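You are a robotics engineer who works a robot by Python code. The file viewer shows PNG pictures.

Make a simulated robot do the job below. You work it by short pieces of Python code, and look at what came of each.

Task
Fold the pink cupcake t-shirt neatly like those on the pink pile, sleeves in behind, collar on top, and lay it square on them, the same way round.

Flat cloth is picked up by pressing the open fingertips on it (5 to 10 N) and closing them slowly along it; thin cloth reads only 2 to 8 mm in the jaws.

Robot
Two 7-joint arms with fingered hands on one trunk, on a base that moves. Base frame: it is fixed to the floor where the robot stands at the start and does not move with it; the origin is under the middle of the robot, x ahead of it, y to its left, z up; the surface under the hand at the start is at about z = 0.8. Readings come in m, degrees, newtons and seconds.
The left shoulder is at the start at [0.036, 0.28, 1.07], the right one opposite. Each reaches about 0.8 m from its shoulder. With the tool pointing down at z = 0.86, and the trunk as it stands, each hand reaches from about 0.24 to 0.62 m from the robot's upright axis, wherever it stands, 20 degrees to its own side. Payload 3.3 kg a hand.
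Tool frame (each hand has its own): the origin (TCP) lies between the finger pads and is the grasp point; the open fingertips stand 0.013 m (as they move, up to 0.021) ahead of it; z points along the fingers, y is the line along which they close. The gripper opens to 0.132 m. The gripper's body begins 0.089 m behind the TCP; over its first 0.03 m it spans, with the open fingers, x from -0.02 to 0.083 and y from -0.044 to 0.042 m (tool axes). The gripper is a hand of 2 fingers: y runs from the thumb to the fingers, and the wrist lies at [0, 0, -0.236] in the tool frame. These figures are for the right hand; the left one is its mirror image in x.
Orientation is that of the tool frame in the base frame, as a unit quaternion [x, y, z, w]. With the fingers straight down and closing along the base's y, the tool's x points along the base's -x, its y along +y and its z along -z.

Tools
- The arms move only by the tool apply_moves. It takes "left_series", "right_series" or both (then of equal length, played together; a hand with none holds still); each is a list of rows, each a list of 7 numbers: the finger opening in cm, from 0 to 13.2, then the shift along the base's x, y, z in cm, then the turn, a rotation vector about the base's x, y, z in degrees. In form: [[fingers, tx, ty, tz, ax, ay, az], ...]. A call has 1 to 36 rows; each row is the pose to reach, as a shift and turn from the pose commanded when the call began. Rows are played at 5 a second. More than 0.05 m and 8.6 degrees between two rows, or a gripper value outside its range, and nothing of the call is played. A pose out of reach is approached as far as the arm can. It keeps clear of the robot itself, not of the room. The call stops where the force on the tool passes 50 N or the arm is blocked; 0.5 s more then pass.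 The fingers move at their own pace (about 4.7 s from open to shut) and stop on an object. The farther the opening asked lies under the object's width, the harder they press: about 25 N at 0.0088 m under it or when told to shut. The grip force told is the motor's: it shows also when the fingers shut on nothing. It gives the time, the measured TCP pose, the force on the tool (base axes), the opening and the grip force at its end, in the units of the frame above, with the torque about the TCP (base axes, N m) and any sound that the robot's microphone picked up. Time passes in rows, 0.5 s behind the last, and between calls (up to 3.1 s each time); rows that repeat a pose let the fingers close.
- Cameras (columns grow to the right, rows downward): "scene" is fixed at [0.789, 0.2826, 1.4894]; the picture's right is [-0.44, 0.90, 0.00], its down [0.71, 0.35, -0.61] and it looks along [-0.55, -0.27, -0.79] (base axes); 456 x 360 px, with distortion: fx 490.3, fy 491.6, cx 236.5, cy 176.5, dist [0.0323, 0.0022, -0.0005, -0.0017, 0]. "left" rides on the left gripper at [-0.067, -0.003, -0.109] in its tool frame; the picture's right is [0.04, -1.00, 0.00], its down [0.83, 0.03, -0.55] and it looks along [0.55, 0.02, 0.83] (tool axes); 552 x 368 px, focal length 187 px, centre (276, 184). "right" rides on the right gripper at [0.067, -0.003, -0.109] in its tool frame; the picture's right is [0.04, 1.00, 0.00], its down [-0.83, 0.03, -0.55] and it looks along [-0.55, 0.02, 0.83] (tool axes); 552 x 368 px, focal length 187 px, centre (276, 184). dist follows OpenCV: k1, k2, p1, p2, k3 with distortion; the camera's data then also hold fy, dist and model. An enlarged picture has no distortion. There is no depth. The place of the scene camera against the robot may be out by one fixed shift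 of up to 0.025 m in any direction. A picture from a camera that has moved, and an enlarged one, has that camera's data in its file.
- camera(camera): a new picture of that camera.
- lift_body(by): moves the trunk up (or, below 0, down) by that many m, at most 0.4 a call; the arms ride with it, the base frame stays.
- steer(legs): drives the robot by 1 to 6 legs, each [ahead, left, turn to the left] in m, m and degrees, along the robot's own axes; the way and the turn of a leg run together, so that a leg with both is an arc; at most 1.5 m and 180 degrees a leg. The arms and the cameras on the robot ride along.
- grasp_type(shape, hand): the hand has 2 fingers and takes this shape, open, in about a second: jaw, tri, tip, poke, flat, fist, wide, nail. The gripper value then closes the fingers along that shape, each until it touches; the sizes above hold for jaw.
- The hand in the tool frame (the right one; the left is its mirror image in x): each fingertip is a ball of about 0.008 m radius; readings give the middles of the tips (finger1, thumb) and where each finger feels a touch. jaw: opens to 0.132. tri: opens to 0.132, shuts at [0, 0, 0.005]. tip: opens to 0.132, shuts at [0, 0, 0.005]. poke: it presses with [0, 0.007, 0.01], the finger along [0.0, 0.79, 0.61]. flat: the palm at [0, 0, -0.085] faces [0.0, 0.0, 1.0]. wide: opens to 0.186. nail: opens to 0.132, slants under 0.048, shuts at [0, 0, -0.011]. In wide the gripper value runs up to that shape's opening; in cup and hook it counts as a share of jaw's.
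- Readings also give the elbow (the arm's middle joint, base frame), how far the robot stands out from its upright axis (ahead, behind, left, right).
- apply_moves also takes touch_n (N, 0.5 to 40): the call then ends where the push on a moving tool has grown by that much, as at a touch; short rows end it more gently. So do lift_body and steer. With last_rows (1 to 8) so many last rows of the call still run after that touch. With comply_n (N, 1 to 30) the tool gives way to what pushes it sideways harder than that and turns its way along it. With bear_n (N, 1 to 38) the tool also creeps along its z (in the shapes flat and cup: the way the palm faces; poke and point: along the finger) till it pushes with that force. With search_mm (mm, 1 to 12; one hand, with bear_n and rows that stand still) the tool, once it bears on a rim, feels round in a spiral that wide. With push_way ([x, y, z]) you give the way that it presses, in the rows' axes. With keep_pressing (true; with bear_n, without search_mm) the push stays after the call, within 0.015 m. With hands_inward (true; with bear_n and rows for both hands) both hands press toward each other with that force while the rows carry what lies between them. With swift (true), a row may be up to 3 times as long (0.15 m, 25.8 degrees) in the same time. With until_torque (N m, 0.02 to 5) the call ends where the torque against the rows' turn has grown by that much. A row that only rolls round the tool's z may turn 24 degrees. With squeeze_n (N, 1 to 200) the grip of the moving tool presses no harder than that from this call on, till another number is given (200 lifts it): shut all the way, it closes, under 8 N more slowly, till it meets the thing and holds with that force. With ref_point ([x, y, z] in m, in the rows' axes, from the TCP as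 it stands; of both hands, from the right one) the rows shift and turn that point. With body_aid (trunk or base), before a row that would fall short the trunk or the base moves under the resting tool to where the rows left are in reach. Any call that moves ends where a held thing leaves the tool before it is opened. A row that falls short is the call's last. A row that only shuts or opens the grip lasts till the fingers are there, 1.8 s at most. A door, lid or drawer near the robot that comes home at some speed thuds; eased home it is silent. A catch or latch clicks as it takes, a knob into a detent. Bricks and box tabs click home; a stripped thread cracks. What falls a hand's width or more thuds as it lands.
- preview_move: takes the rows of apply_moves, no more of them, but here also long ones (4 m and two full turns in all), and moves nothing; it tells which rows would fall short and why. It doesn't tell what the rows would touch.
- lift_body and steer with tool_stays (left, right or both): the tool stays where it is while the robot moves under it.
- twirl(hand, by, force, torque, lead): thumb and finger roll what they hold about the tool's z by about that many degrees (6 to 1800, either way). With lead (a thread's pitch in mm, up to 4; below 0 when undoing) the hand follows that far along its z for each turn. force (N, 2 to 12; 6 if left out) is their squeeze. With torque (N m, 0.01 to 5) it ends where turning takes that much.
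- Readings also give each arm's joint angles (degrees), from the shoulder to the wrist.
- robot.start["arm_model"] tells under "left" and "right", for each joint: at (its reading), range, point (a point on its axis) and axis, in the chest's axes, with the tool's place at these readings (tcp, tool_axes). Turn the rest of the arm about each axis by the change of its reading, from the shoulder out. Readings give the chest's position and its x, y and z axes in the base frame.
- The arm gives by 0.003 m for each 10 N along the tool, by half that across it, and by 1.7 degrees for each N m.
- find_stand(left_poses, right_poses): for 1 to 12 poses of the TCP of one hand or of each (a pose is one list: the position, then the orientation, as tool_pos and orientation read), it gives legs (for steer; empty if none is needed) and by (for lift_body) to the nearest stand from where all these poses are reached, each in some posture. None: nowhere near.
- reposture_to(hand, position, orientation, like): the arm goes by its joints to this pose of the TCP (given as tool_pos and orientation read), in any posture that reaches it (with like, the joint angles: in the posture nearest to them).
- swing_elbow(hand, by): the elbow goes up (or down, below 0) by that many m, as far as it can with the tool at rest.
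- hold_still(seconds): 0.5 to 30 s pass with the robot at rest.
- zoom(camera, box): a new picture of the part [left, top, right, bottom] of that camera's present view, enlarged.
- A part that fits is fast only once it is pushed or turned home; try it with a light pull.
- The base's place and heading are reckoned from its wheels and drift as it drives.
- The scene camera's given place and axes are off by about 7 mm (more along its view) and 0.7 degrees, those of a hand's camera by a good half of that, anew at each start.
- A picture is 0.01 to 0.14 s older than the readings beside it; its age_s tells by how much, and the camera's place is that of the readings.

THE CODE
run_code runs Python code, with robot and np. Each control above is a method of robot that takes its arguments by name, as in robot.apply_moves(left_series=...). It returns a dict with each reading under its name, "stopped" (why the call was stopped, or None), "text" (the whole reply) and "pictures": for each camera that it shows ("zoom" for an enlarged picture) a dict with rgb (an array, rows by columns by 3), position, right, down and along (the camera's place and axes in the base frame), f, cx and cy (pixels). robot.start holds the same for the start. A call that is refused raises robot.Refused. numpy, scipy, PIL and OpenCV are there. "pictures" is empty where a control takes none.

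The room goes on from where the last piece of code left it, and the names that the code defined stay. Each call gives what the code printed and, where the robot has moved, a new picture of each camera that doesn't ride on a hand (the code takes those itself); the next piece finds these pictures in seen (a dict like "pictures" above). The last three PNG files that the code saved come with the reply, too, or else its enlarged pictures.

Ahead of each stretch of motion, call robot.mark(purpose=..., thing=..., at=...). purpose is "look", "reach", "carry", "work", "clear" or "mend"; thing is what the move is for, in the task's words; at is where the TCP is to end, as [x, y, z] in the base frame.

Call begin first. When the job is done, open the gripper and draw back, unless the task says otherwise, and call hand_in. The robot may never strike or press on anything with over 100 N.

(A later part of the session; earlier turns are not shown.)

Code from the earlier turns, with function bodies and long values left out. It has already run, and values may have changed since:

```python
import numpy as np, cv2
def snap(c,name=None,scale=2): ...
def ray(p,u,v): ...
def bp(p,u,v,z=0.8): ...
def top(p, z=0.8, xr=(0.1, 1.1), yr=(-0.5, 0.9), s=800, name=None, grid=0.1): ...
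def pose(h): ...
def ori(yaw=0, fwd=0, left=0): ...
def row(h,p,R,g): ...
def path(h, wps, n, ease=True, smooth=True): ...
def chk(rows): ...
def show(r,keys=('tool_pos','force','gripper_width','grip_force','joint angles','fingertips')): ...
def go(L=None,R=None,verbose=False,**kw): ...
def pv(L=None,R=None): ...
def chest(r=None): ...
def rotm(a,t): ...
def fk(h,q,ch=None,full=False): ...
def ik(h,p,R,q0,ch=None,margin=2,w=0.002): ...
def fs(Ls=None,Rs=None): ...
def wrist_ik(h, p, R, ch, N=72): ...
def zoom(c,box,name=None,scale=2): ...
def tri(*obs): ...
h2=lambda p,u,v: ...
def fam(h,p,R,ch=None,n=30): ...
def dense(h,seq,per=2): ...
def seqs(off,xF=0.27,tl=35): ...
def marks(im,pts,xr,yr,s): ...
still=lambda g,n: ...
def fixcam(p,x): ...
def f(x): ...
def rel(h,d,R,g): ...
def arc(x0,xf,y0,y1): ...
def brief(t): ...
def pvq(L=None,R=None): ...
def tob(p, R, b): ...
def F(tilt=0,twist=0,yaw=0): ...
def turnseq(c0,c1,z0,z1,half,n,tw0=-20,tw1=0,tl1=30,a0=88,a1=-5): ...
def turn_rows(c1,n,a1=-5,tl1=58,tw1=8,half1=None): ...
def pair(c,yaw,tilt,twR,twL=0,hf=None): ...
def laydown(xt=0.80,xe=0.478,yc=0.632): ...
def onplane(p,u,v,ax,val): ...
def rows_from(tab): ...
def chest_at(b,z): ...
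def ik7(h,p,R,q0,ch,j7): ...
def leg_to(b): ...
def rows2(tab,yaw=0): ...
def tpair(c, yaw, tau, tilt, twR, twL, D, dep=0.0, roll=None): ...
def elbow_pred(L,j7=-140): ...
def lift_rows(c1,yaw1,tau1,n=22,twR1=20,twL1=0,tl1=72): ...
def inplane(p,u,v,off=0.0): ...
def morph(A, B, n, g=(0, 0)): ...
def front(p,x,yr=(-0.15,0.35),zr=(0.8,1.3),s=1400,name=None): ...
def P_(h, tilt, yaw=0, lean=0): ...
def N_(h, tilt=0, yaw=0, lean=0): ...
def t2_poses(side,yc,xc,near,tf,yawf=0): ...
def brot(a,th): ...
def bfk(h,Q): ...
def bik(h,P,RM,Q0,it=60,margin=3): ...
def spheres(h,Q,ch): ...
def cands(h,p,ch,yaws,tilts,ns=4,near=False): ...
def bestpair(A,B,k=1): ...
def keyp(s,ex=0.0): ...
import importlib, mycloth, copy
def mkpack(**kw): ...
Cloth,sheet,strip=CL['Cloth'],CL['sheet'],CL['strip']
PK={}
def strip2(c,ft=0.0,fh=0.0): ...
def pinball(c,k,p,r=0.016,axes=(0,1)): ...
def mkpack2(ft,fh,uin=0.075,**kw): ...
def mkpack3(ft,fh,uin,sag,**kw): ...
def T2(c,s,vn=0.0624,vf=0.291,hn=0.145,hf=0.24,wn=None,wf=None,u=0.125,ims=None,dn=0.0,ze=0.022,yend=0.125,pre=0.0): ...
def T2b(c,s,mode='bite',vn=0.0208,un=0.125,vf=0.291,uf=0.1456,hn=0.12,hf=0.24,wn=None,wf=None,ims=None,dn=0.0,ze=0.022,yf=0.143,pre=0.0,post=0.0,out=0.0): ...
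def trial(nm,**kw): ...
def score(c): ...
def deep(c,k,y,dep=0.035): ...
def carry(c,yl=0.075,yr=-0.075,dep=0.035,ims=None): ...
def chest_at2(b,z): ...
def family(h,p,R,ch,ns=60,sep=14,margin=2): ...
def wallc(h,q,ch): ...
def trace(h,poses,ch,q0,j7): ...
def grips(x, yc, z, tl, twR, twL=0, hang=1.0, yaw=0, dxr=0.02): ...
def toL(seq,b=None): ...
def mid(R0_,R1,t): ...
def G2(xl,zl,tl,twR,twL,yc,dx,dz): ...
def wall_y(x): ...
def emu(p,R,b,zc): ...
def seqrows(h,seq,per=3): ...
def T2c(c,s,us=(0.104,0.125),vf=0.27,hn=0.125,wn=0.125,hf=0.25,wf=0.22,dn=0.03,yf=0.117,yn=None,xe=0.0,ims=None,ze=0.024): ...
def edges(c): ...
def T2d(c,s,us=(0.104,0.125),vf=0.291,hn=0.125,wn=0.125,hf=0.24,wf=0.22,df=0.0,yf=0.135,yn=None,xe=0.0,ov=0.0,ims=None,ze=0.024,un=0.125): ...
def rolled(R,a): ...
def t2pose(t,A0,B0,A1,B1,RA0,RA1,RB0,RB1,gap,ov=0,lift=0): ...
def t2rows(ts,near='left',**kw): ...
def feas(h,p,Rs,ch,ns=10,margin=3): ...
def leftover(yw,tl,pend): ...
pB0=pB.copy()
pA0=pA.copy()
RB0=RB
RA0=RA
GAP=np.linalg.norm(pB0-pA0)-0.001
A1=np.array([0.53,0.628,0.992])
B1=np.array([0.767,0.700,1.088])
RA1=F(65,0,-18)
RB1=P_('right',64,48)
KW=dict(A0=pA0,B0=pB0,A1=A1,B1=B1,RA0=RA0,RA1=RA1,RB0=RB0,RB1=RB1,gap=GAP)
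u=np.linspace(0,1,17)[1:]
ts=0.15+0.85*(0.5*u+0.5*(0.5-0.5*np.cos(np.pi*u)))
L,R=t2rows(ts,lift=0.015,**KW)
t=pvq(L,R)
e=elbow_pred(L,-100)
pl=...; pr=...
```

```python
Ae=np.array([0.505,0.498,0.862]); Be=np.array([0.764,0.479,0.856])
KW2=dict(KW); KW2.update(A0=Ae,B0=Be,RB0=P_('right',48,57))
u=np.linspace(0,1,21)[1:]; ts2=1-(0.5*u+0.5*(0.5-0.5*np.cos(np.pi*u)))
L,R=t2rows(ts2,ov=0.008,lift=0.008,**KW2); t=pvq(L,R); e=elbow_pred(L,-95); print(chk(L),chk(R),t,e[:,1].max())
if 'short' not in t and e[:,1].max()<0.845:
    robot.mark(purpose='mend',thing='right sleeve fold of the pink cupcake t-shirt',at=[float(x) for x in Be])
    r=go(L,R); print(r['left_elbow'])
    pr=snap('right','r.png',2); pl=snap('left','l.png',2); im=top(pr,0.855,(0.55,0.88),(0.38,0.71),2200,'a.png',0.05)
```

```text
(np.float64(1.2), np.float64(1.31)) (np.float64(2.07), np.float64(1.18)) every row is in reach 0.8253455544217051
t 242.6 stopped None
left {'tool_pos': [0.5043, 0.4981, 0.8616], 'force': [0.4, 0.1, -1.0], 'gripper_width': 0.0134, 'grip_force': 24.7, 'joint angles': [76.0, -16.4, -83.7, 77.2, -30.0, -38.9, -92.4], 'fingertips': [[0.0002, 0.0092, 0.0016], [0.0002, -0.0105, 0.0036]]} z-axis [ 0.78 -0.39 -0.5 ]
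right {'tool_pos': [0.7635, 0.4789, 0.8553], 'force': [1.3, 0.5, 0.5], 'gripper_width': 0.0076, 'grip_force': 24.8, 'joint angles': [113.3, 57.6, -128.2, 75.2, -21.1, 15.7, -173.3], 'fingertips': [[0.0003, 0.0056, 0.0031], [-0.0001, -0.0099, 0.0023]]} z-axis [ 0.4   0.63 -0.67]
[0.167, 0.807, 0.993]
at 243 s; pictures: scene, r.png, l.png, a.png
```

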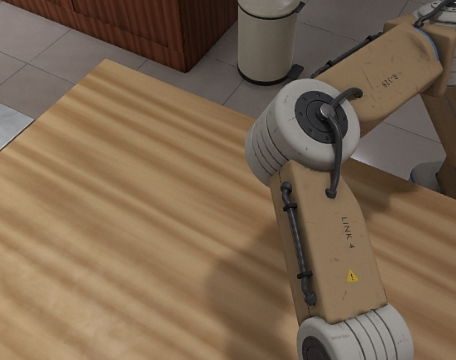

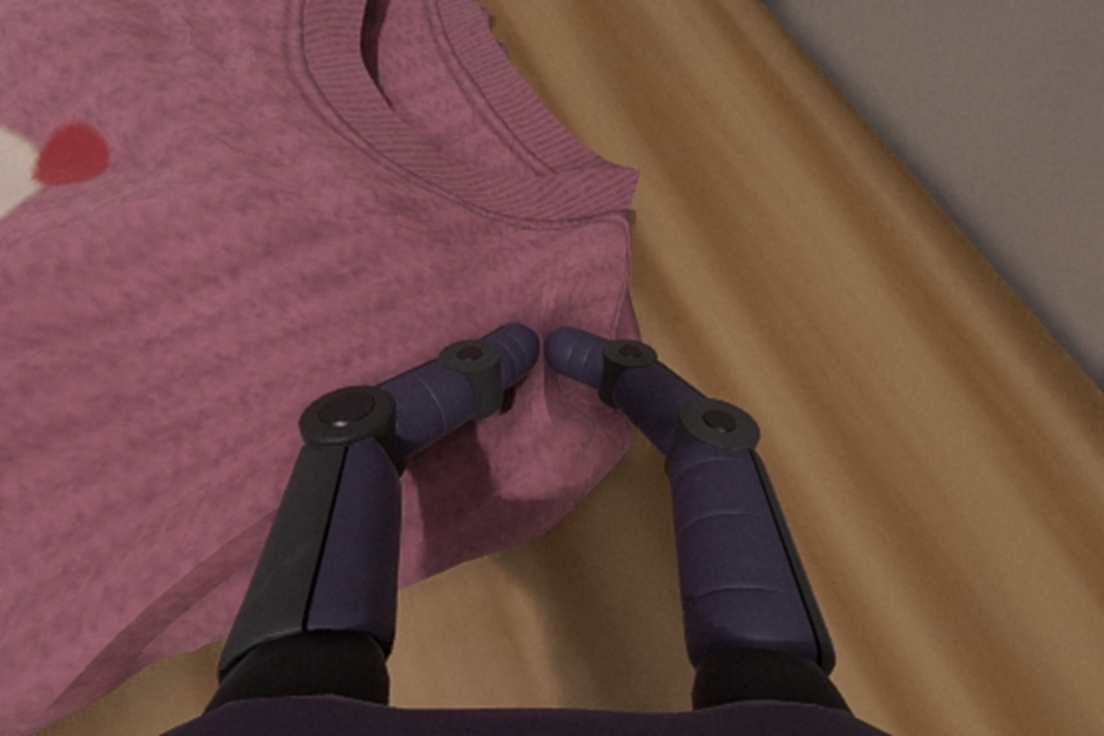

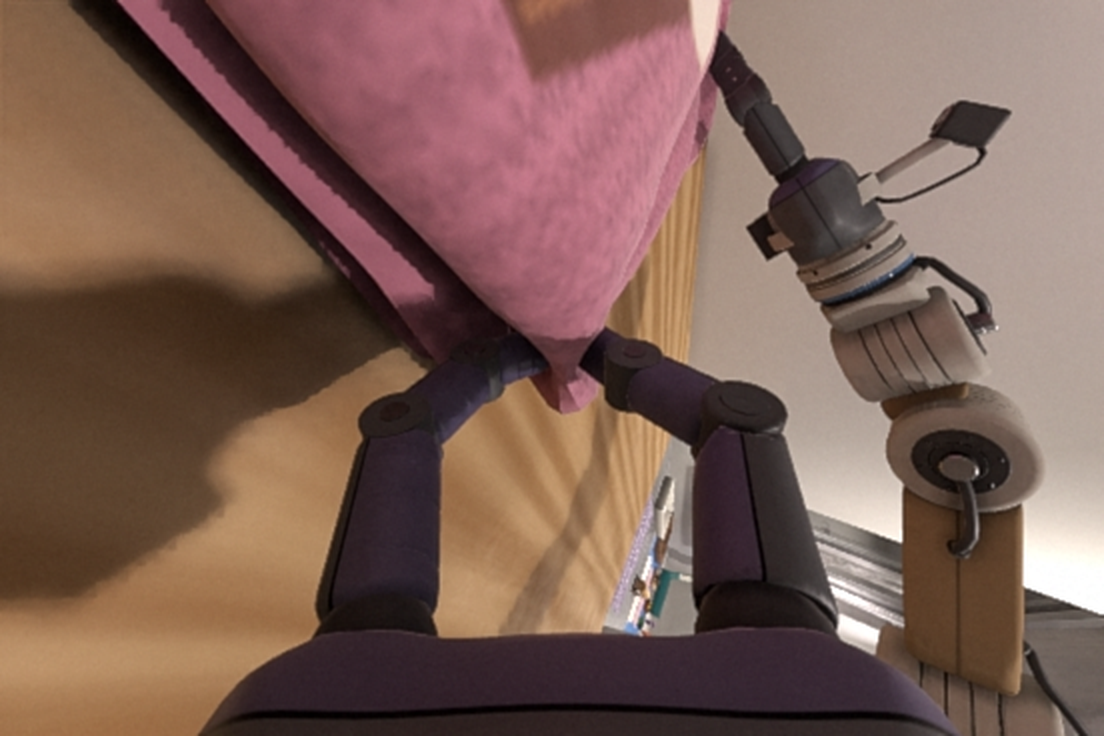

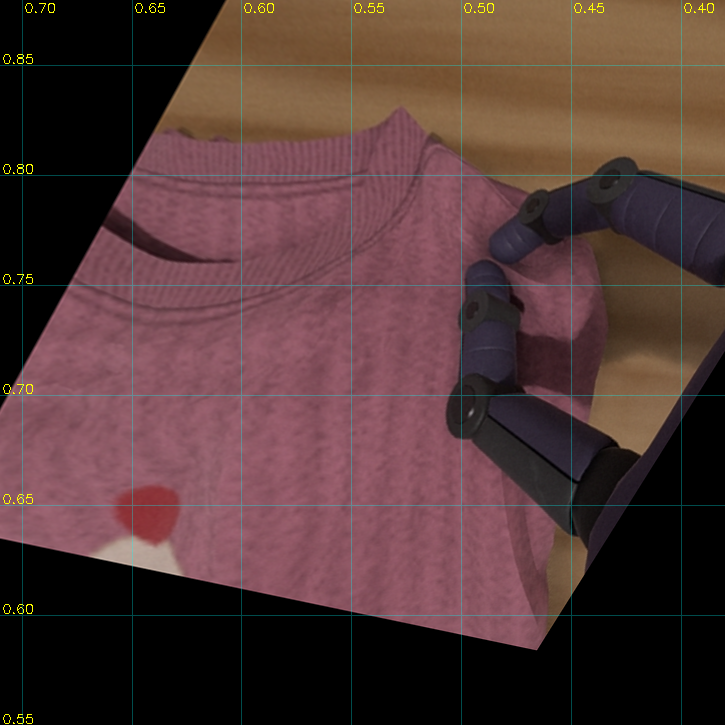

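```python
PT={}
for nm in ('A2',):
    c=copy.deepcopy(PK[nm]); T2d(c,1,us=(0.1456,),yf=0.148,hn=0.125,hf=0.235,wf=0.225); PT[nm]=c; print(nm,edges(c))
MD=dict(kd=150,c=0.026,cs=0.03,mu=0.8,mug=0.8)
c=mkpack3(0.022,0.0,0.09,0,**MD); PT['D']=c; print('D',edges(c))
allims=[]
for kw in (dict(hn=0.13,wn=0.13,hf=0.235,wf=0.22),dict(hn=0.165,wn=0.16,hf=0.275,wf=0.255),dict(hn=0.14,wn=0.14,hf=0.275,wf=0.255,df=-0.02)):
    for nm in ('A2','D'):
        c=copy.deepcopy(PT[nm]); T2d(c,-1,us=(0.125,),yf=0.125,ov=0.008,ims=allims,**kw); print(nm,kw,edges(c),score(c)); allims+=[c.img('top')]
sheet(allims,'a.png',4)
```

```text
A2 -0.161/0.141 -0.176/0.139 -0.186/0.138
D -0.141/0.150 -0.157/0.166 -0.159/0.185
A2 {'hn': 0.13, 'wn': 0.13, 'hf': 0.235, 'wf': 0.22} -0.123/0.143 -0.117/0.145 -0.120/0.146 W 0.325 L 0.347 out 7.1% gap 3.0% hmean 0.021 h98 0.033 dev top 0.017 hem 0.030
D {'hn': 0.13, 'wn': 0.13, 'hf': 0.235, 'wf': 0.22} -0.136/0.153 -0.131/0.170 -0.127/0.185 W 0.335 L 0.351 out 10.9% gap 2.1% hmean 0.021 h98 0.035 dev top 0.023 hem 0.017
A2 {'hn': 0.165, 'wn': 0.16, 'hf': 0.275, 'wf': 0.255} -0.130/0.144 -0.138/0.145 -0.139/0.146 W 0.317 L 0.347 out 4.2% gap 3.7% hmean 0.023 h98 0.040 dev top 0.012 hem 0.036
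D {'hn': 0.165, 'wn': 0.16, 'hf': 0.275, 'wf': 0.255} -0.138/0.157 -0.140/0.169 -0.142/0.184 W 0.336 L 0.352 out 10.6% gap 2.4% hmean 0.020 h98 0.031 dev top 0.022 hem 0.021
A2 {'hn': 0.14, 'wn': 0.14, 'hf': 0.275, 'wf': 0.255, 'df': -0.02} -0.138/0.143 -0.134/0.145 -0.128/0.148 W 0.326 L 0.350 out 7.3% gap 2.2% hmean 0.019 h98 0.028 dev top 0.011 hem 0.029
D {'hn': 0.14, 'wn': 0.14, 'hf': 0.275, 'wf': 0.255, 'df': -0.02} -0.137/0.153 -0.134/0.170 -0.131/0.186 W 0.336 L 0.351 out 11.0% gap 1.7% hmean 0.019 h98 0.030 dev top 0.021 hem 0.017
at 243 s; pictures: a.png
```

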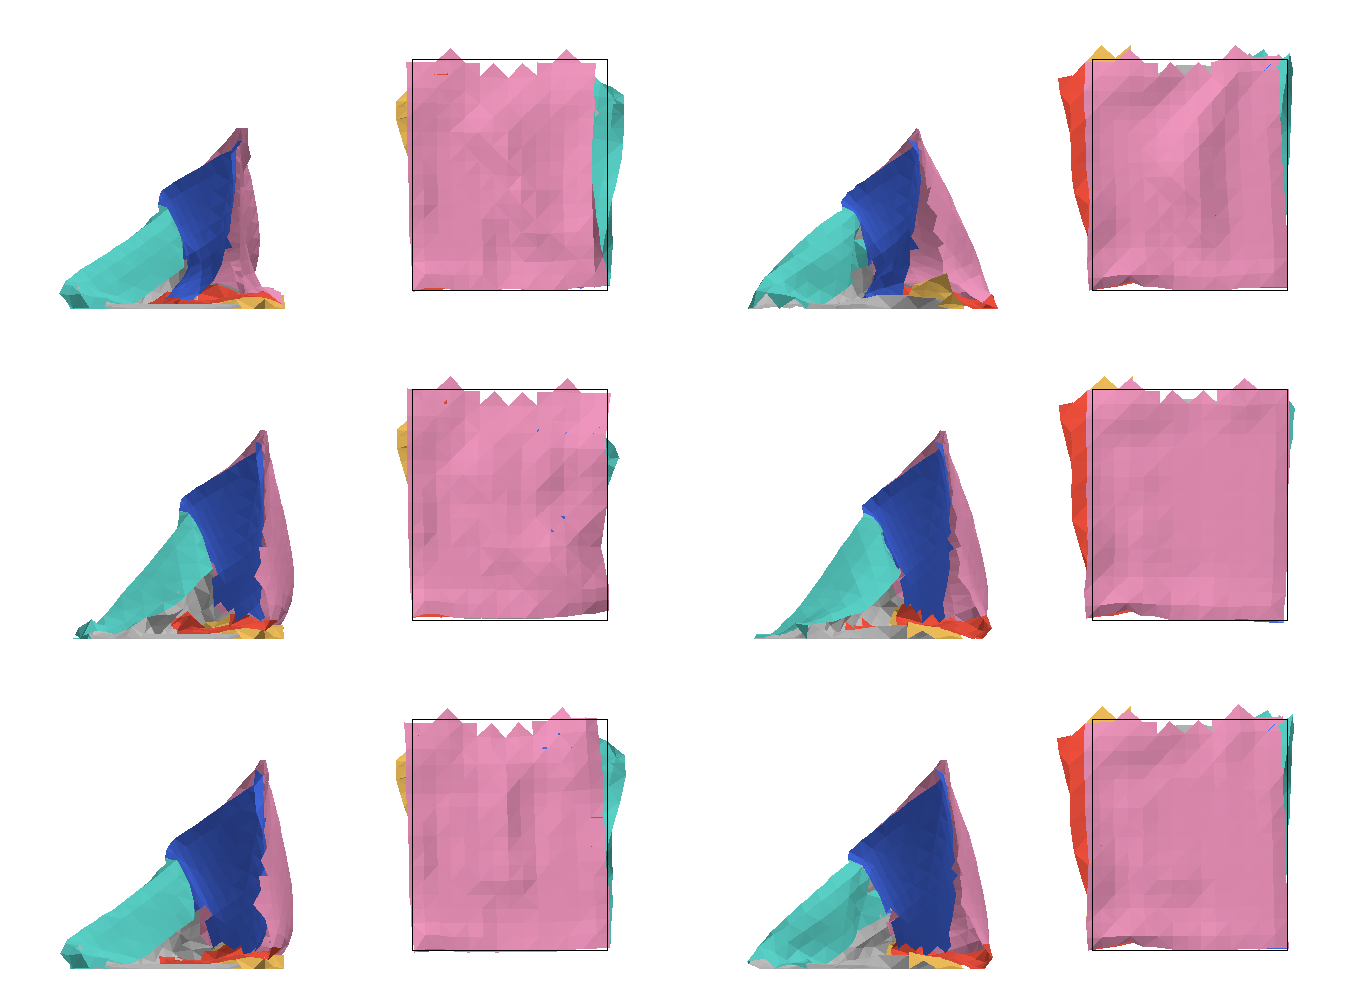

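```python
pA,RA=pose('left'); pB,RB=pose('right')
for B1,tl,yw in (((0.757,0.745,1.122),76,50),((0.75,0.745,1.122),78,48)):
    KW3=dict(A0=pA,B0=pB,A1=np.array([0.53,0.648,1.008]),B1=np.array(B1),RA0=RA,RA1=F(66,0,-3),RB0=RB,RB1=P_('right',tl,yw),gap=GAP)
    u=np.linspace(0,1,20)[1:]; ts=0.5*u+0.5*(0.5-0.5*np.cos(np.pi*u))
    L,R=t2rows(ts,lift=0.012,**KW3); t=pvq(L,R); e=elbow_pred(L,-88); print(chk(L),chk(R),t,e[:,1].round(3)[::3], t2pose(1,**KW3)[0][0])
```

```text
(np.float64(1.45), np.float64(1.65)) (np.float64(2.56), np.float64(1.96)) every row is in reach [0.809 0.82  0.828 0.832 0.833 0.833 0.833] [0.54450284 0.648      1.008     ]
(np.float64(1.44), np.float64(1.65)) (np.float64(2.57), np.float64(2.12)) every row is in reach [0.809 0.82  0.829 0.832 0.833 0.832 0.833] [0.53750284 0.648      1.008     ]
at 247 s; pictures: scene
```

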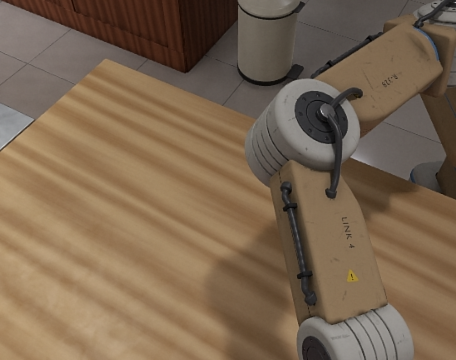

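```python
robot.mark(purpose='mend',thing='right sleeve fold of the pink cupcake t-shirt',at=[0.75,0.745,1.122])
r=go(L,R); print(r['left_elbow'])
pr=snap('right','r.png',2); pl=snap('left','l.png',2)
```

```text
t 251.8 stopped None
left {'tool_pos': [0.5379, 0.6481, 1.0087], 'force': [0.6, 0.1, -2.0], 'gripper_width': 0.0134, 'grip_force': 25.0, 'joint angles': [86.4, -10.3, -61.4, 82.9, -55.7, -57.2, -73.1], 'fingertips': [[0.0002, 0.0092, 0.0016], [0.0002, -0.0105, 0.0036]]} z-axis [ 0.91 -0.05 -0.41]
right {'tool_pos': [0.7502, 0.7451, 1.1219], 'force': [2.4, -0.4, -0.8], 'gripper_width': 0.0076, 'grip_force': 24.6, 'joint angles': [120.0, 25.4, -112.5, 65.9, -20.4, -13.0, -150.4], 'fingertips': [[0.0003, 0.0056, 0.0031], [-0.0001, -0.0099, 0.0023]]} z-axis [ 0.66  0.73 -0.21]
[0.168, 0.846, 1.05]
at 252 s; pictures: scene, r.png, l.png
```

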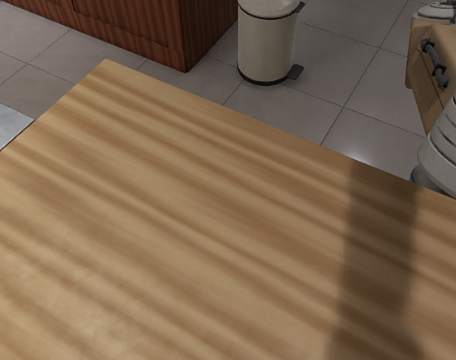

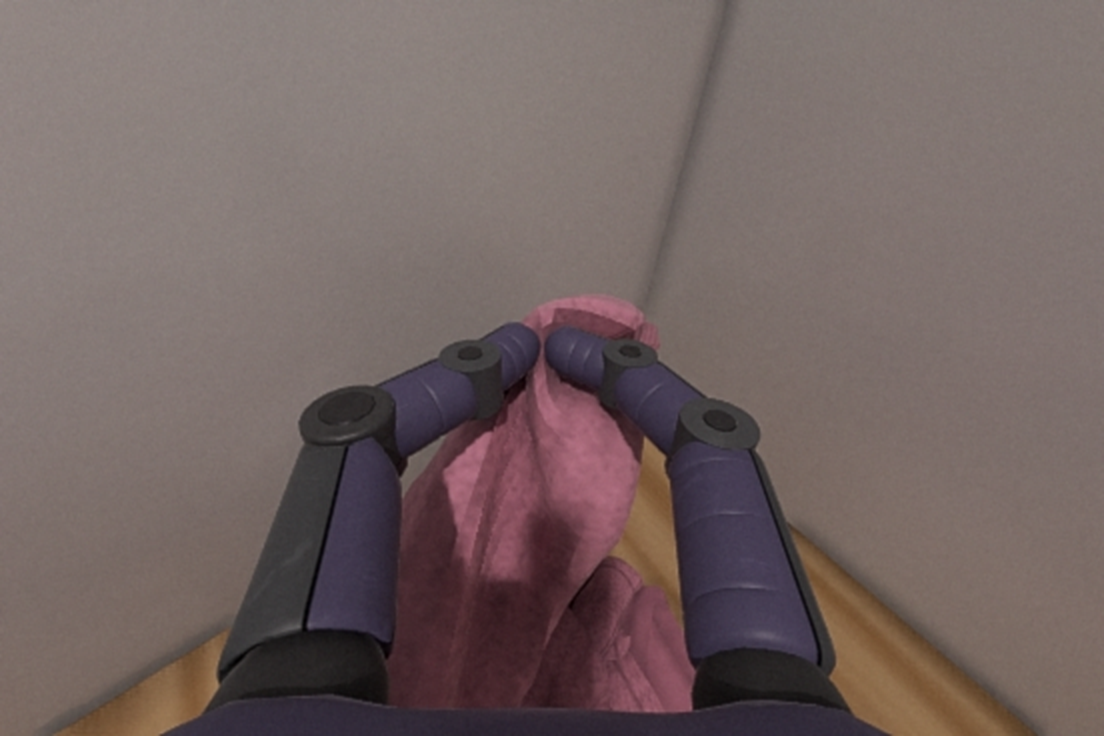

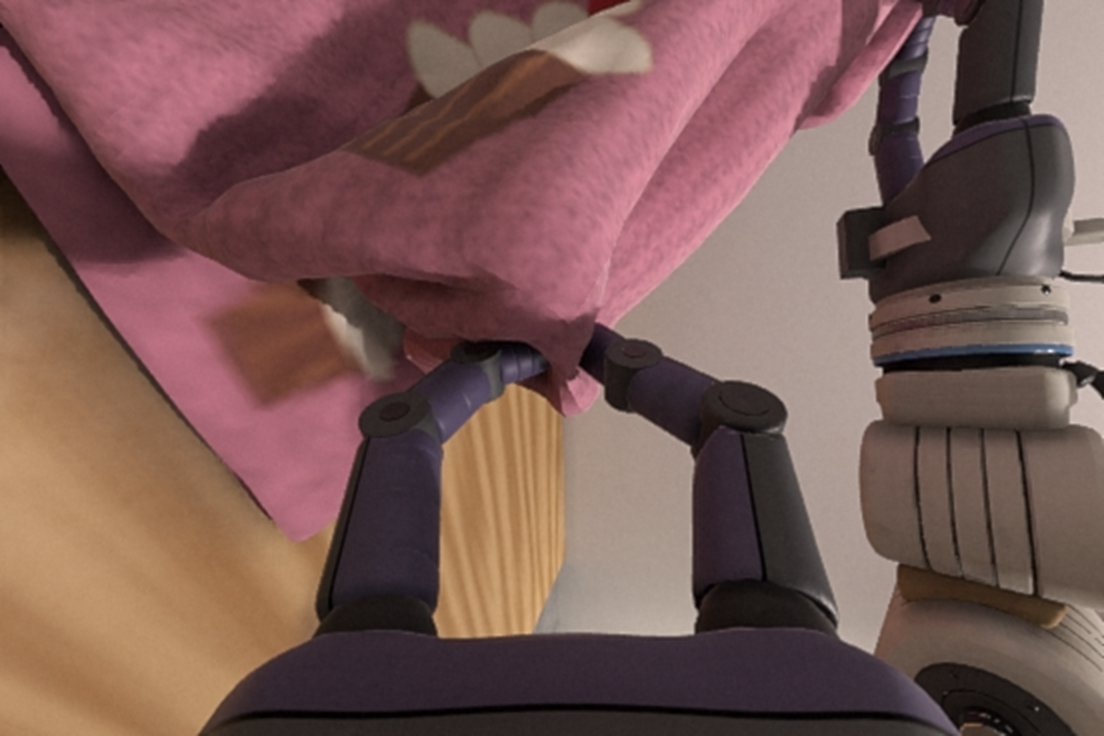

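```python
Ae=np.array([0.504,0.498,0.862]); Be=np.array([0.763,0.482,0.857])
KW4=dict(KW3); KW4.update(A0=Ae,B0=Be,RA0=F(60,0,-24),RB0=P_('right',63,55))
u=np.linspace(0,1,23)[1:]; ts2=1-(0.5*u+0.5*(0.5-0.5*np.cos(np.pi*u)))
L,R=t2rows(ts2,ov=0.012,lift=0.022,**KW4); t=pvq(L,R); e=elbow_pred(L,-73); print(chk(L),chk(R),t,e[:,1].round(3)[::3])
if 'short' not in t and e[:,1].max()<0.85:
    robot.mark(purpose='mend',thing='right sleeve fold of the pink cupcake t-shirt',at=[float(x) for x in Be])
    r=go(L,R); print(r['left_elbow'])
    pr=snap('right','r.png',2); pl=snap('left','l.png',2); im=top(pr,0.855,(0.55,0.88),(0.38,0.80),1800,'a.png',0.05)
```

```text
(np.float64(1.25), np.float64(1.27)) (np.float64(2.23), np.float64(0.96)) left hand would fall short: row 21, 22 (row 21: the arm would meet the robot's body; short by 0.008 m and 1.0 degrees; no clear posture reaches the last pose from here; i [0.847 0.845 0.842 0.836 0.828 0.819 0.808 0.799]
at 253 s; pictures: scene
```

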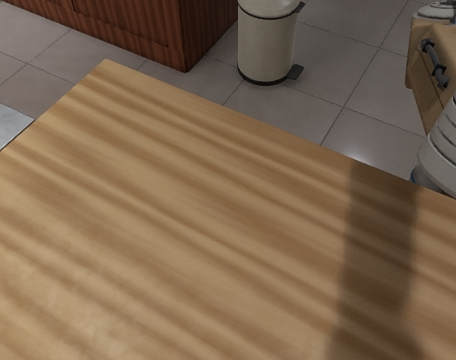

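```python
for yw in (-28,-31,-34):
    KW4['RA0']=F(60,0,yw)
    L,R=t2rows(ts2,ov=0.012,lift=0.022,**KW4); t=pvq(L,R); e=elbow_pred(L,-73); print(yw,chk(L),chk(R),t,e[:,1].round(3)[::3])
    if 'short' not in t: break
if 'short' not in t and e[:,1].max()<0.852:
    robot.mark(purpose='mend',thing='right sleeve fold of the pink cupcake t-shirt',at=[float(x) for x in Be])
    r=go(L,R); print(r['left_elbow'])
    pr=snap('right','r.png',2); pl=snap('left','l.png',2); im=top(pr,0.855,(0.55,0.88),(0.38,0.80),1800,'a.png',0.05)
```

```text
-28 (np.float64(1.25), np.float64(1.5)) (np.float64(2.23), np.float64(0.96)) every row is in reach [0.847 0.847 0.845 0.841 0.835 0.826 0.815 0.806]
t 257.8 stopped None
left {'tool_pos': [0.5027, 0.4984, 0.8624], 'force': [0.6, 0.5, -1.2], 'gripper_width': 0.0134, 'grip_force': 24.7, 'joint angles': [76.6, -15.8, -84.1, 77.4, -30.3, -37.1, -91.9], 'fingertips': [[0.0002, 0.0092, 0.0016], [0.0002, -0.0105, 0.0036]]} z-axis [ 0.77 -0.41 -0.5 ]
right {'tool_pos': [0.763, 0.4819, 0.8576], 'force': [2.2, 0.2, 0.4], 'gripper_width': 0.0076, 'grip_force': 25.3, 'joint angles': [108.1, 64.0, -133.1, 83.0, 3.5, 6.9, -173.1], 'fingertips': [[0.0003, 0.0056, 0.0031], [-0.0001, -0.0099, 0.0023]]} z-axis [ 0.51  0.73 -0.45]
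[0.167, 0.81, 0.996]
at 258 s; pictures: scene, r.png, l.png, a.png
```

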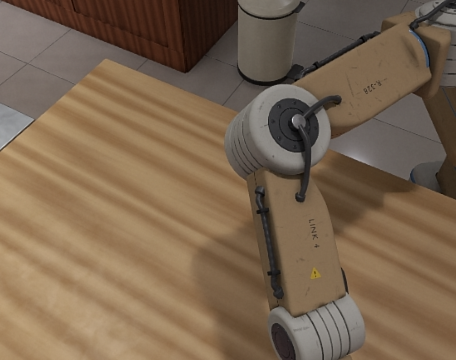

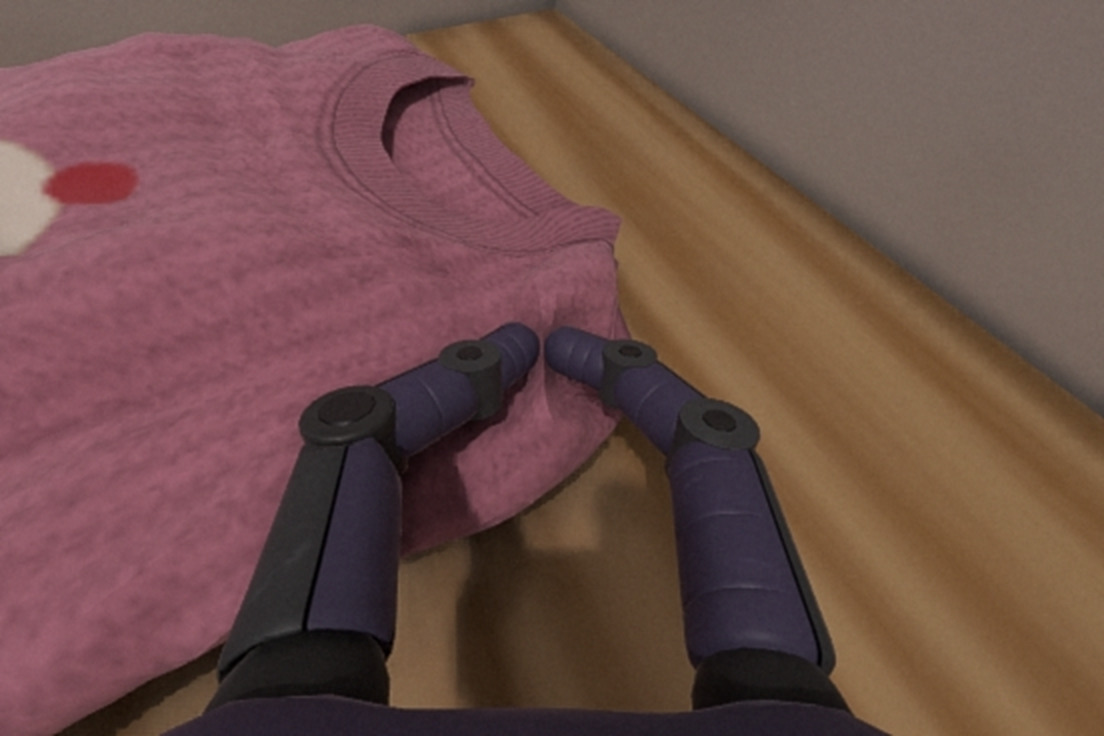

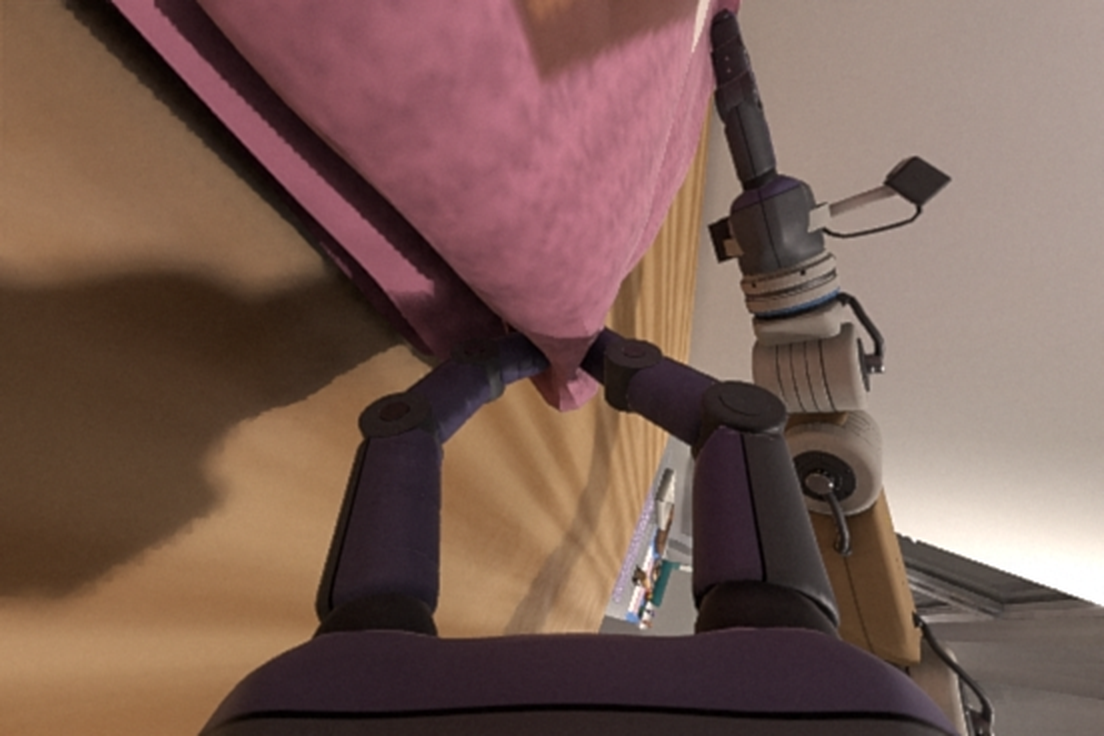

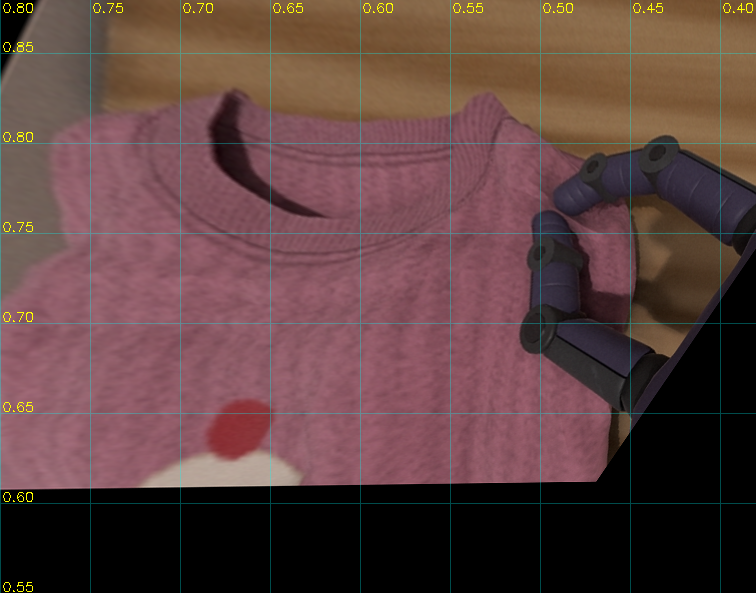

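```python
pA,RA=pose('left'); pB,RB=pose('right'); ax=np.array([0.883,-0.469,0])
L=[row('left',pA+[0,0,0.002],RA,g) for g in (1.8,2.3,2.8,3.2,3.4)]
for d,dz in ((0.008,0.002),(0.022,0.002),(0.038,0.003),(0.054,0.006),(0.068,0.012),(0.08,0.02),(0.09,0.03),(0.096,0.038)): L.append(row('left',pA-ax*d+[0,0,dz],RA,3.6))
R=[row('right',pB+[0,0,dz],RB,g) for g,dz in ((1.3,-0.002),(1.8,-0.003),(2.3,-0.003),(2.8,-0.002),(3.3,0.001),(3.7,0.008))]
pv_=np.array([0.68,0.50,1.06]); Rv=P_('right',48,56); p1=pB+[0,0,0.008]
for t in np.linspace(0,1,11)[1:]:
    s=0.5*t+0.5*(0.5-0.5*np.cos(np.pi*t)); R.append(row('right',p1+(pv_-p1)*[s**1.6,s**1.6,s],mid(RB,Rv,s),4.0))
L+= [L[-1]]*(len(R)-len(L))
t=pvq(L,R); e=elbow_pred(L,-92); print(chk(L),chk(R),t,e[:,1].round(3)[::2])
```

```text
(np.float64(1.63), np.float64(0.0)) (np.float64(2.76), np.float64(1.91)) every row is in reach [0.808 0.808 0.808 0.826 0.846 0.849 0.826 0.826]
at 262 s; pictures: scene
```

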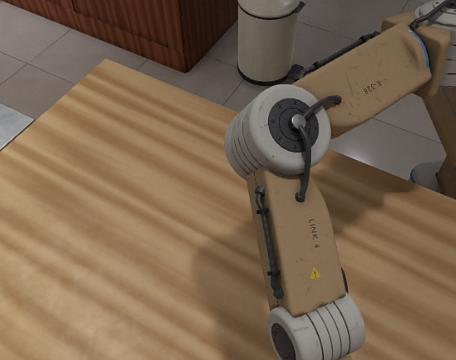

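```python
L=[row('left',pA+[0,0,0.002],RA,g) for g in (1.8,2.3,2.8,3.2,3.4)]
for d,dy,dz,yw in ((0.008,0.003,0.002,-28),(0.021,0.007,0.002,-28),(0.036,0.011,0.003,-27),(0.05,0.015,0.006,-26),(0.062,0.019,0.012,-24),(0.072,0.022,0.02,-22),(0.079,0.024,0.028,-21),(0.083,0.025,0.033,-20)): L.append(row('left',pA+[-d,dy,dz],F(60,0,yw),3.6))
L+= [L[-1]]*(len(R)-len(L))
t=pvq(L,R); e=elbow_pred(L,-92); print(chk(L),chk(R),t,e[:,1].round(3)[::2])
if 'short' not in t and e[:,1].max()<0.845:
    robot.mark(purpose='clear',thing='pink cupcake t-shirt',at=[0.68,0.50,1.06])
    r=go(L,R); print(r['left_elbow'])
    pr=snap('right','r.png',2); pl=snap('left','l.png',2); prD=pr; plD=pl; im=top(pr,0.86,(0.42,0.88),(0.40,0.84),1700,'a.png',0.05)
```

```text
(np.float64(1.56), np.float64(2.0)) (np.float64(2.76), np.float64(1.91)) every row is in reach [0.808 0.808 0.808 0.823 0.832 0.816 0.794 0.794]
t 269.3 stopped None
left {'tool_pos': [0.4201, 0.523, 0.8946], 'force': [0.4, -0.5, -1.8], 'gripper_width': 0.0353, 'grip_force': 0.1, 'joint angles': [71.0, -13.0, -72.2, 103.1, -61.3, -62.6, -67.1], 'fingertips': [[0.0001, 0.0258, 0.0052], [0.0, -0.027, 0.0048]]} z-axis [ 0.81 -0.3  -0.5 ]
right {'tool_pos': [0.6799, 0.5002, 1.0599], 'force': [2.0, 0.2, 0.1], 'gripper_width': 0.0398, 'grip_force': 0.0, 'joint angles': [148.0, 56.4, -125.5, 92.9, -50.6, 16.5, -158.0], 'fingertips': [[-0.0003, 0.0273, 0.0048], [0.0008, -0.0281, 0.005]]} z-axis [ 0.42  0.62 -0.67]
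[0.157, 0.821, 0.974]
at 269 s; pictures: scene, r.png, l.png, a.png
```

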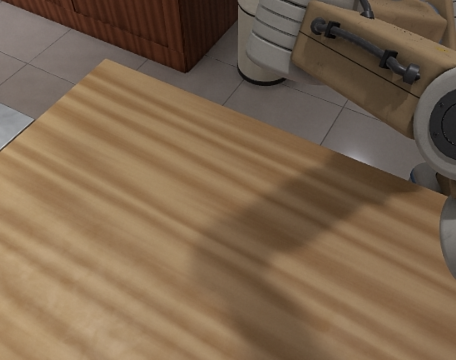

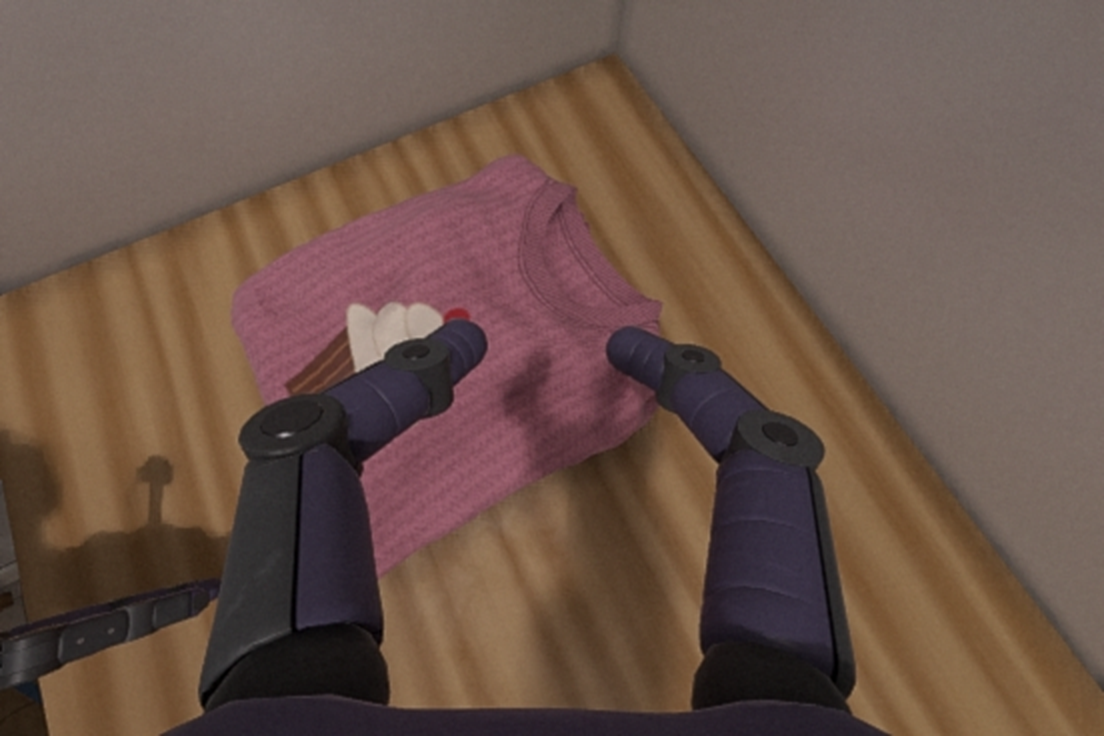

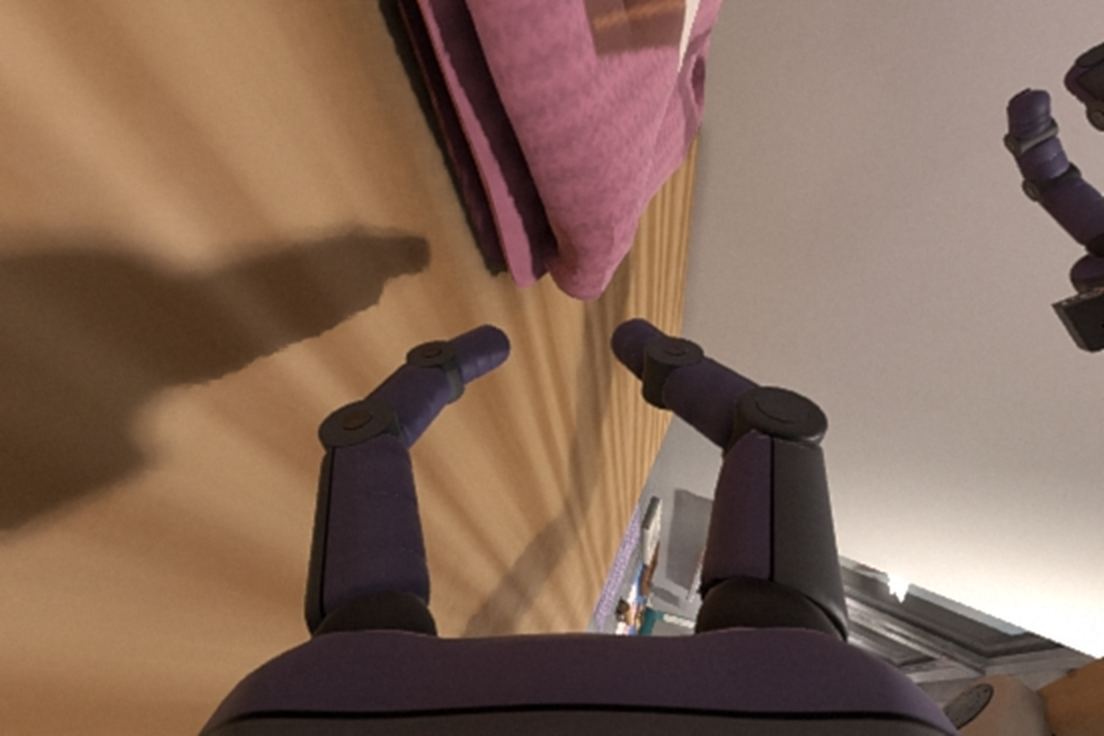

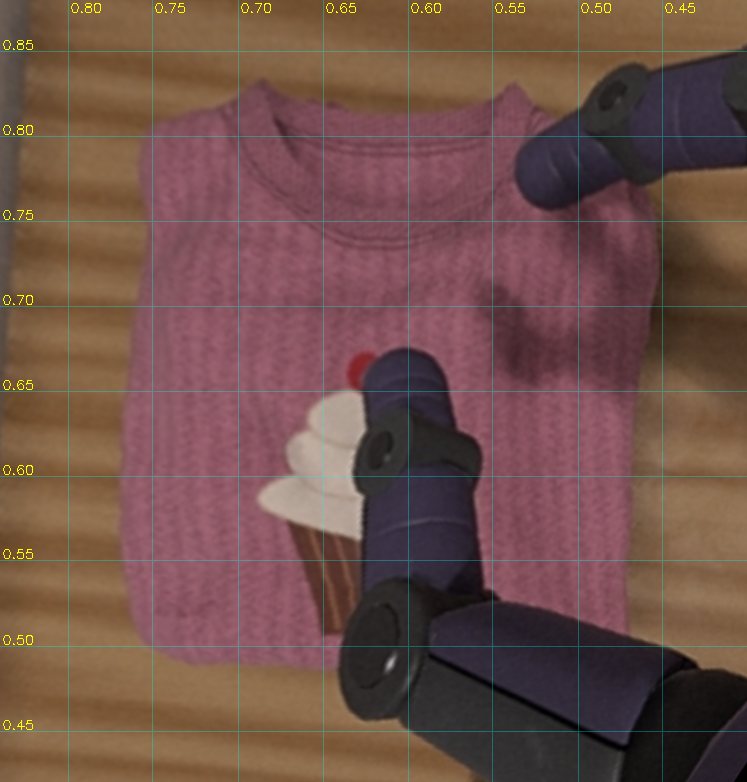

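```python
pA,RA=pose('left'); pB,RB=pose('right')
n=16
R=path('right',[(1,np.array([0.60,0.385,1.0]),P_('right',58,62),12.0)],n)
L=path('left',[(1,np.array([0.40,0.57,0.935]),F(62,0,-2),9.0)],n)
t=pvq(L,R); e=elbow_pred(L,-67); print(chk(L),chk(R),t,e.round(3)[::3])
```

```text
(np.float64(0.5), np.float64(1.4)) (np.float64(1.17), np.float64(0.89)) left hand would fall short: row 8, 9, 10, 11, 12, 13, 14, 15, 16 (row 8: the arm would meet the robot's body; short by 0.006 m and 2.0 degrees; another posture of the arm | right hand would fall short: row 13 (row 13: joint 7 at its end (1 is at the shoulder); short by 0.01 m and 1.0 degrees; another posture of the arm reaches the last pose; [[0.158 0.821 0.973]
 [0.151 0.801 0.948]
 [0.137 0.761 0.916]
 [0.116 0.742 0.889]
 [0.111 0.738 0.883]
 [0.11  0.737 0.882]]
at 269 s; pictures: scene
```

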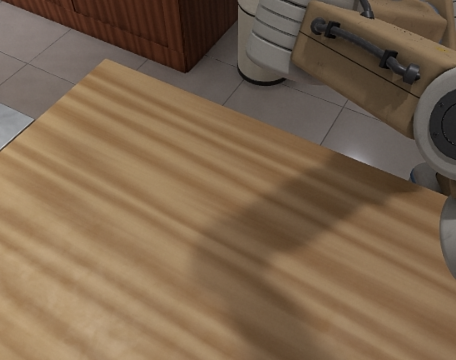

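```python
for p_,R_ in (((0.615,0.40,1.02),P_('right',56,54)),((0.62,0.41,1.04),P_('right',55,50)),((0.63,0.42,1.04),P_('right',55,46))):
    R=path('right',[(1,np.array(p_),R_,11.0)],13); t=pvq(None,R); print(chk(R),t)
    if 'short' not in t: break
if 'short' not in t:
    robot.mark(purpose='clear',thing='pink cupcake t-shirt',at=list(p_))
    go(None,R); pr=snap('right','r.png',2); prE=pr; im=top(pr,0.865,(0.42,0.88),(0.40,0.84),1700,'a.png',0.05)
```

```text
(np.float64(1.19), np.float64(0.75)) every row is in reach
t 272.3 stopped None
left {'tool_pos': [0.4201, 0.5228, 0.8946], 'force': [0.0, -0.4, -1.7], 'gripper_width': 0.0353, 'grip_force': 0.0, 'joint angles': [71.0, -12.9, -72.0, 103.2, -61.4, -62.5, -67.1], 'fingertips': [[0.0001, 0.0258, 0.0052], [0.0, -0.027, 0.0048]]} z-axis [ 0.81 -0.3  -0.51]
right {'tool_pos': [0.6149, 0.4, 1.02], 'force': [2.2, 0.0, 0.0], 'gripper_width': 0.1081, 'grip_force': 0.1, 'joint angles': [155.8, 91.2, -116.4, 121.3, -65.5, 5.4, -164.4], 'fingertips': [[0.0005, 0.0625, 0.0056], [0.0, -0.0638, 0.005]]} z-axis [ 0.49  0.67 -0.56]
at 272 s; pictures: scene, r.png, a.png
```

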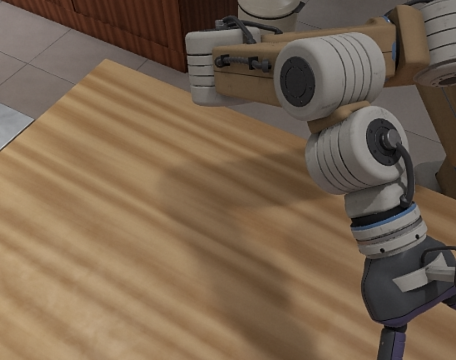

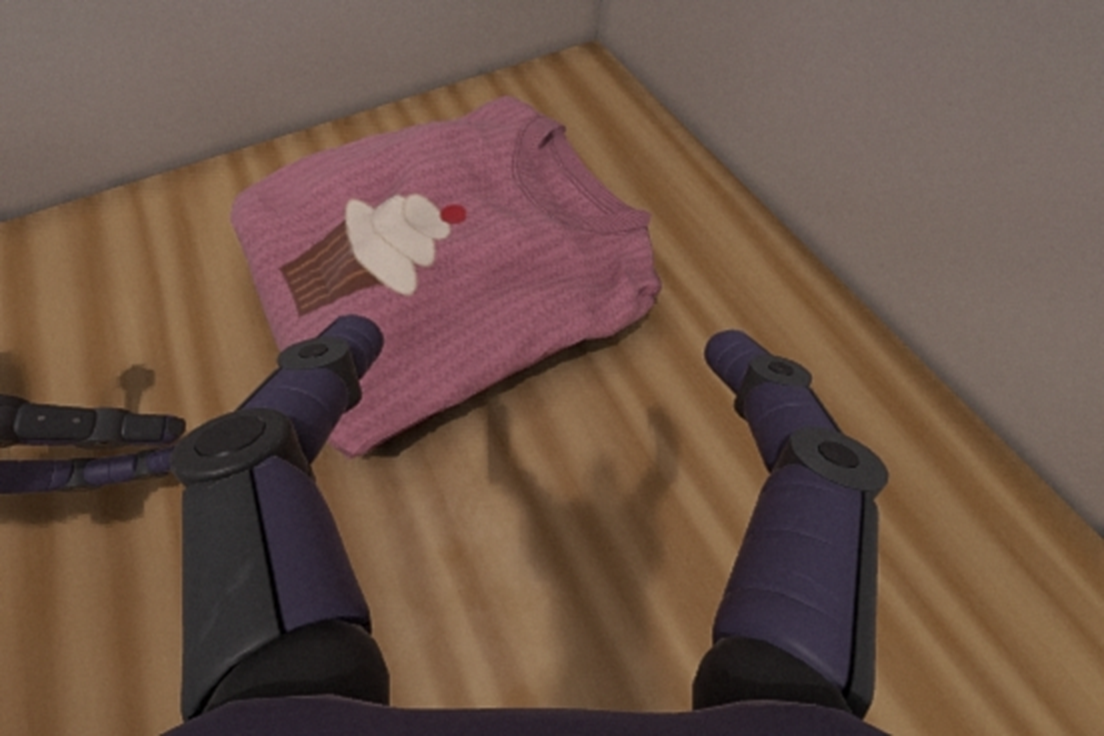

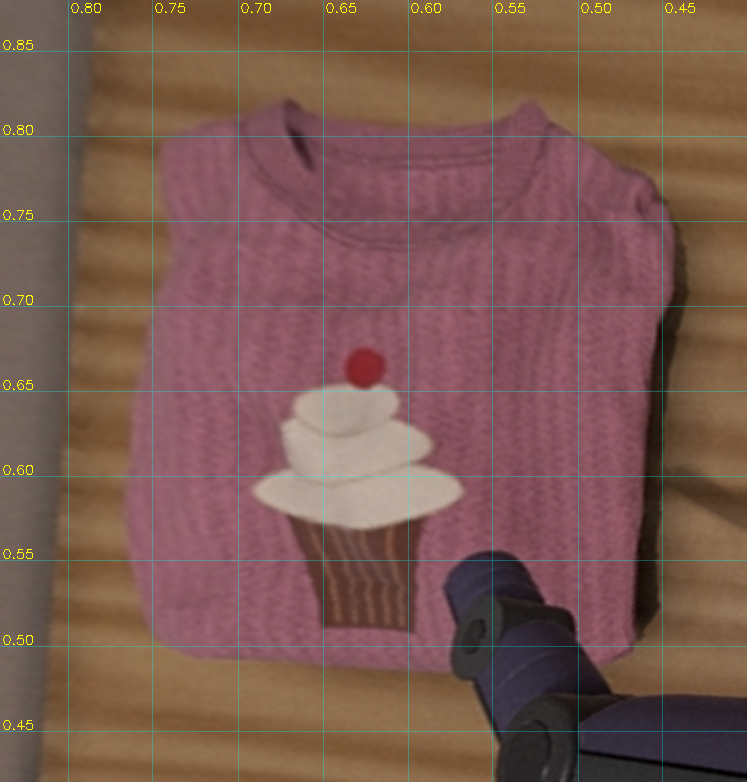

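```python
pts=dict(cherry=((457,316),(454,214)),creamL=((349,306),(351,200)),baseL=((286,386),(279,267)),collarL=((576,188),(565,128)),collarR=((660,302),(650,213)),neckfront=((535,290),(524,192)),shoulderL=((517,156),(508,97)),cornerNL=((234,300),(233,207)))
for k,(a,b) in pts.items():
    P,e=tri(h2(prD,*a),h2(prE,*b)); print(k,P.round(3),e.round(4))
print('baseR',tri(h2(plD,598,54),h2(prE,301,316)),'creamR',tri(h2(plD,678,72),h2(prE,411,294)),'cornerNR',tri(h2(plD,592,299),h2(prE,356,456)))
print('pile NR',onplane(plD,523,288,2,0.826))
z=zoom('right',(100,35,350,245),'a.png',2); z2=zoom('left',(190,0,380,160),'b.png',2)
```

```text
cherry [0.663 0.623 0.866] [0.0005 0.0005]
creamL [0.59  0.673 0.88 ] [0.0014 0.0014]
baseL [0.514 0.639 0.876] [0.0004 0.0004]
collarL [0.848 0.702 0.833] [0.0004 0.0004]
collarR [0.841 0.541 0.842] [0.001 0.001]
neckfront [0.733 0.608 0.869] [0.002 0.002]
shoulderL [0.804 0.755 0.854] [0.0007 0.0007]
cornerNL [0.496 0.752 0.854] [0.0001 0.0001]
baseR (array([0.5127, 0.5817, 0.8792]), array([0.0009, 0.0009])) creamR (array([0.5909, 0.5509, 0.8853]), array([0.0001, 0.0001])) cornerNR (array([0.5013, 0.4681, 0.8645]), array([0.0016, 0.0016]))
pile NR [0.49  0.48  0.826]
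at 272 s; pictures: a.png, b.png
```

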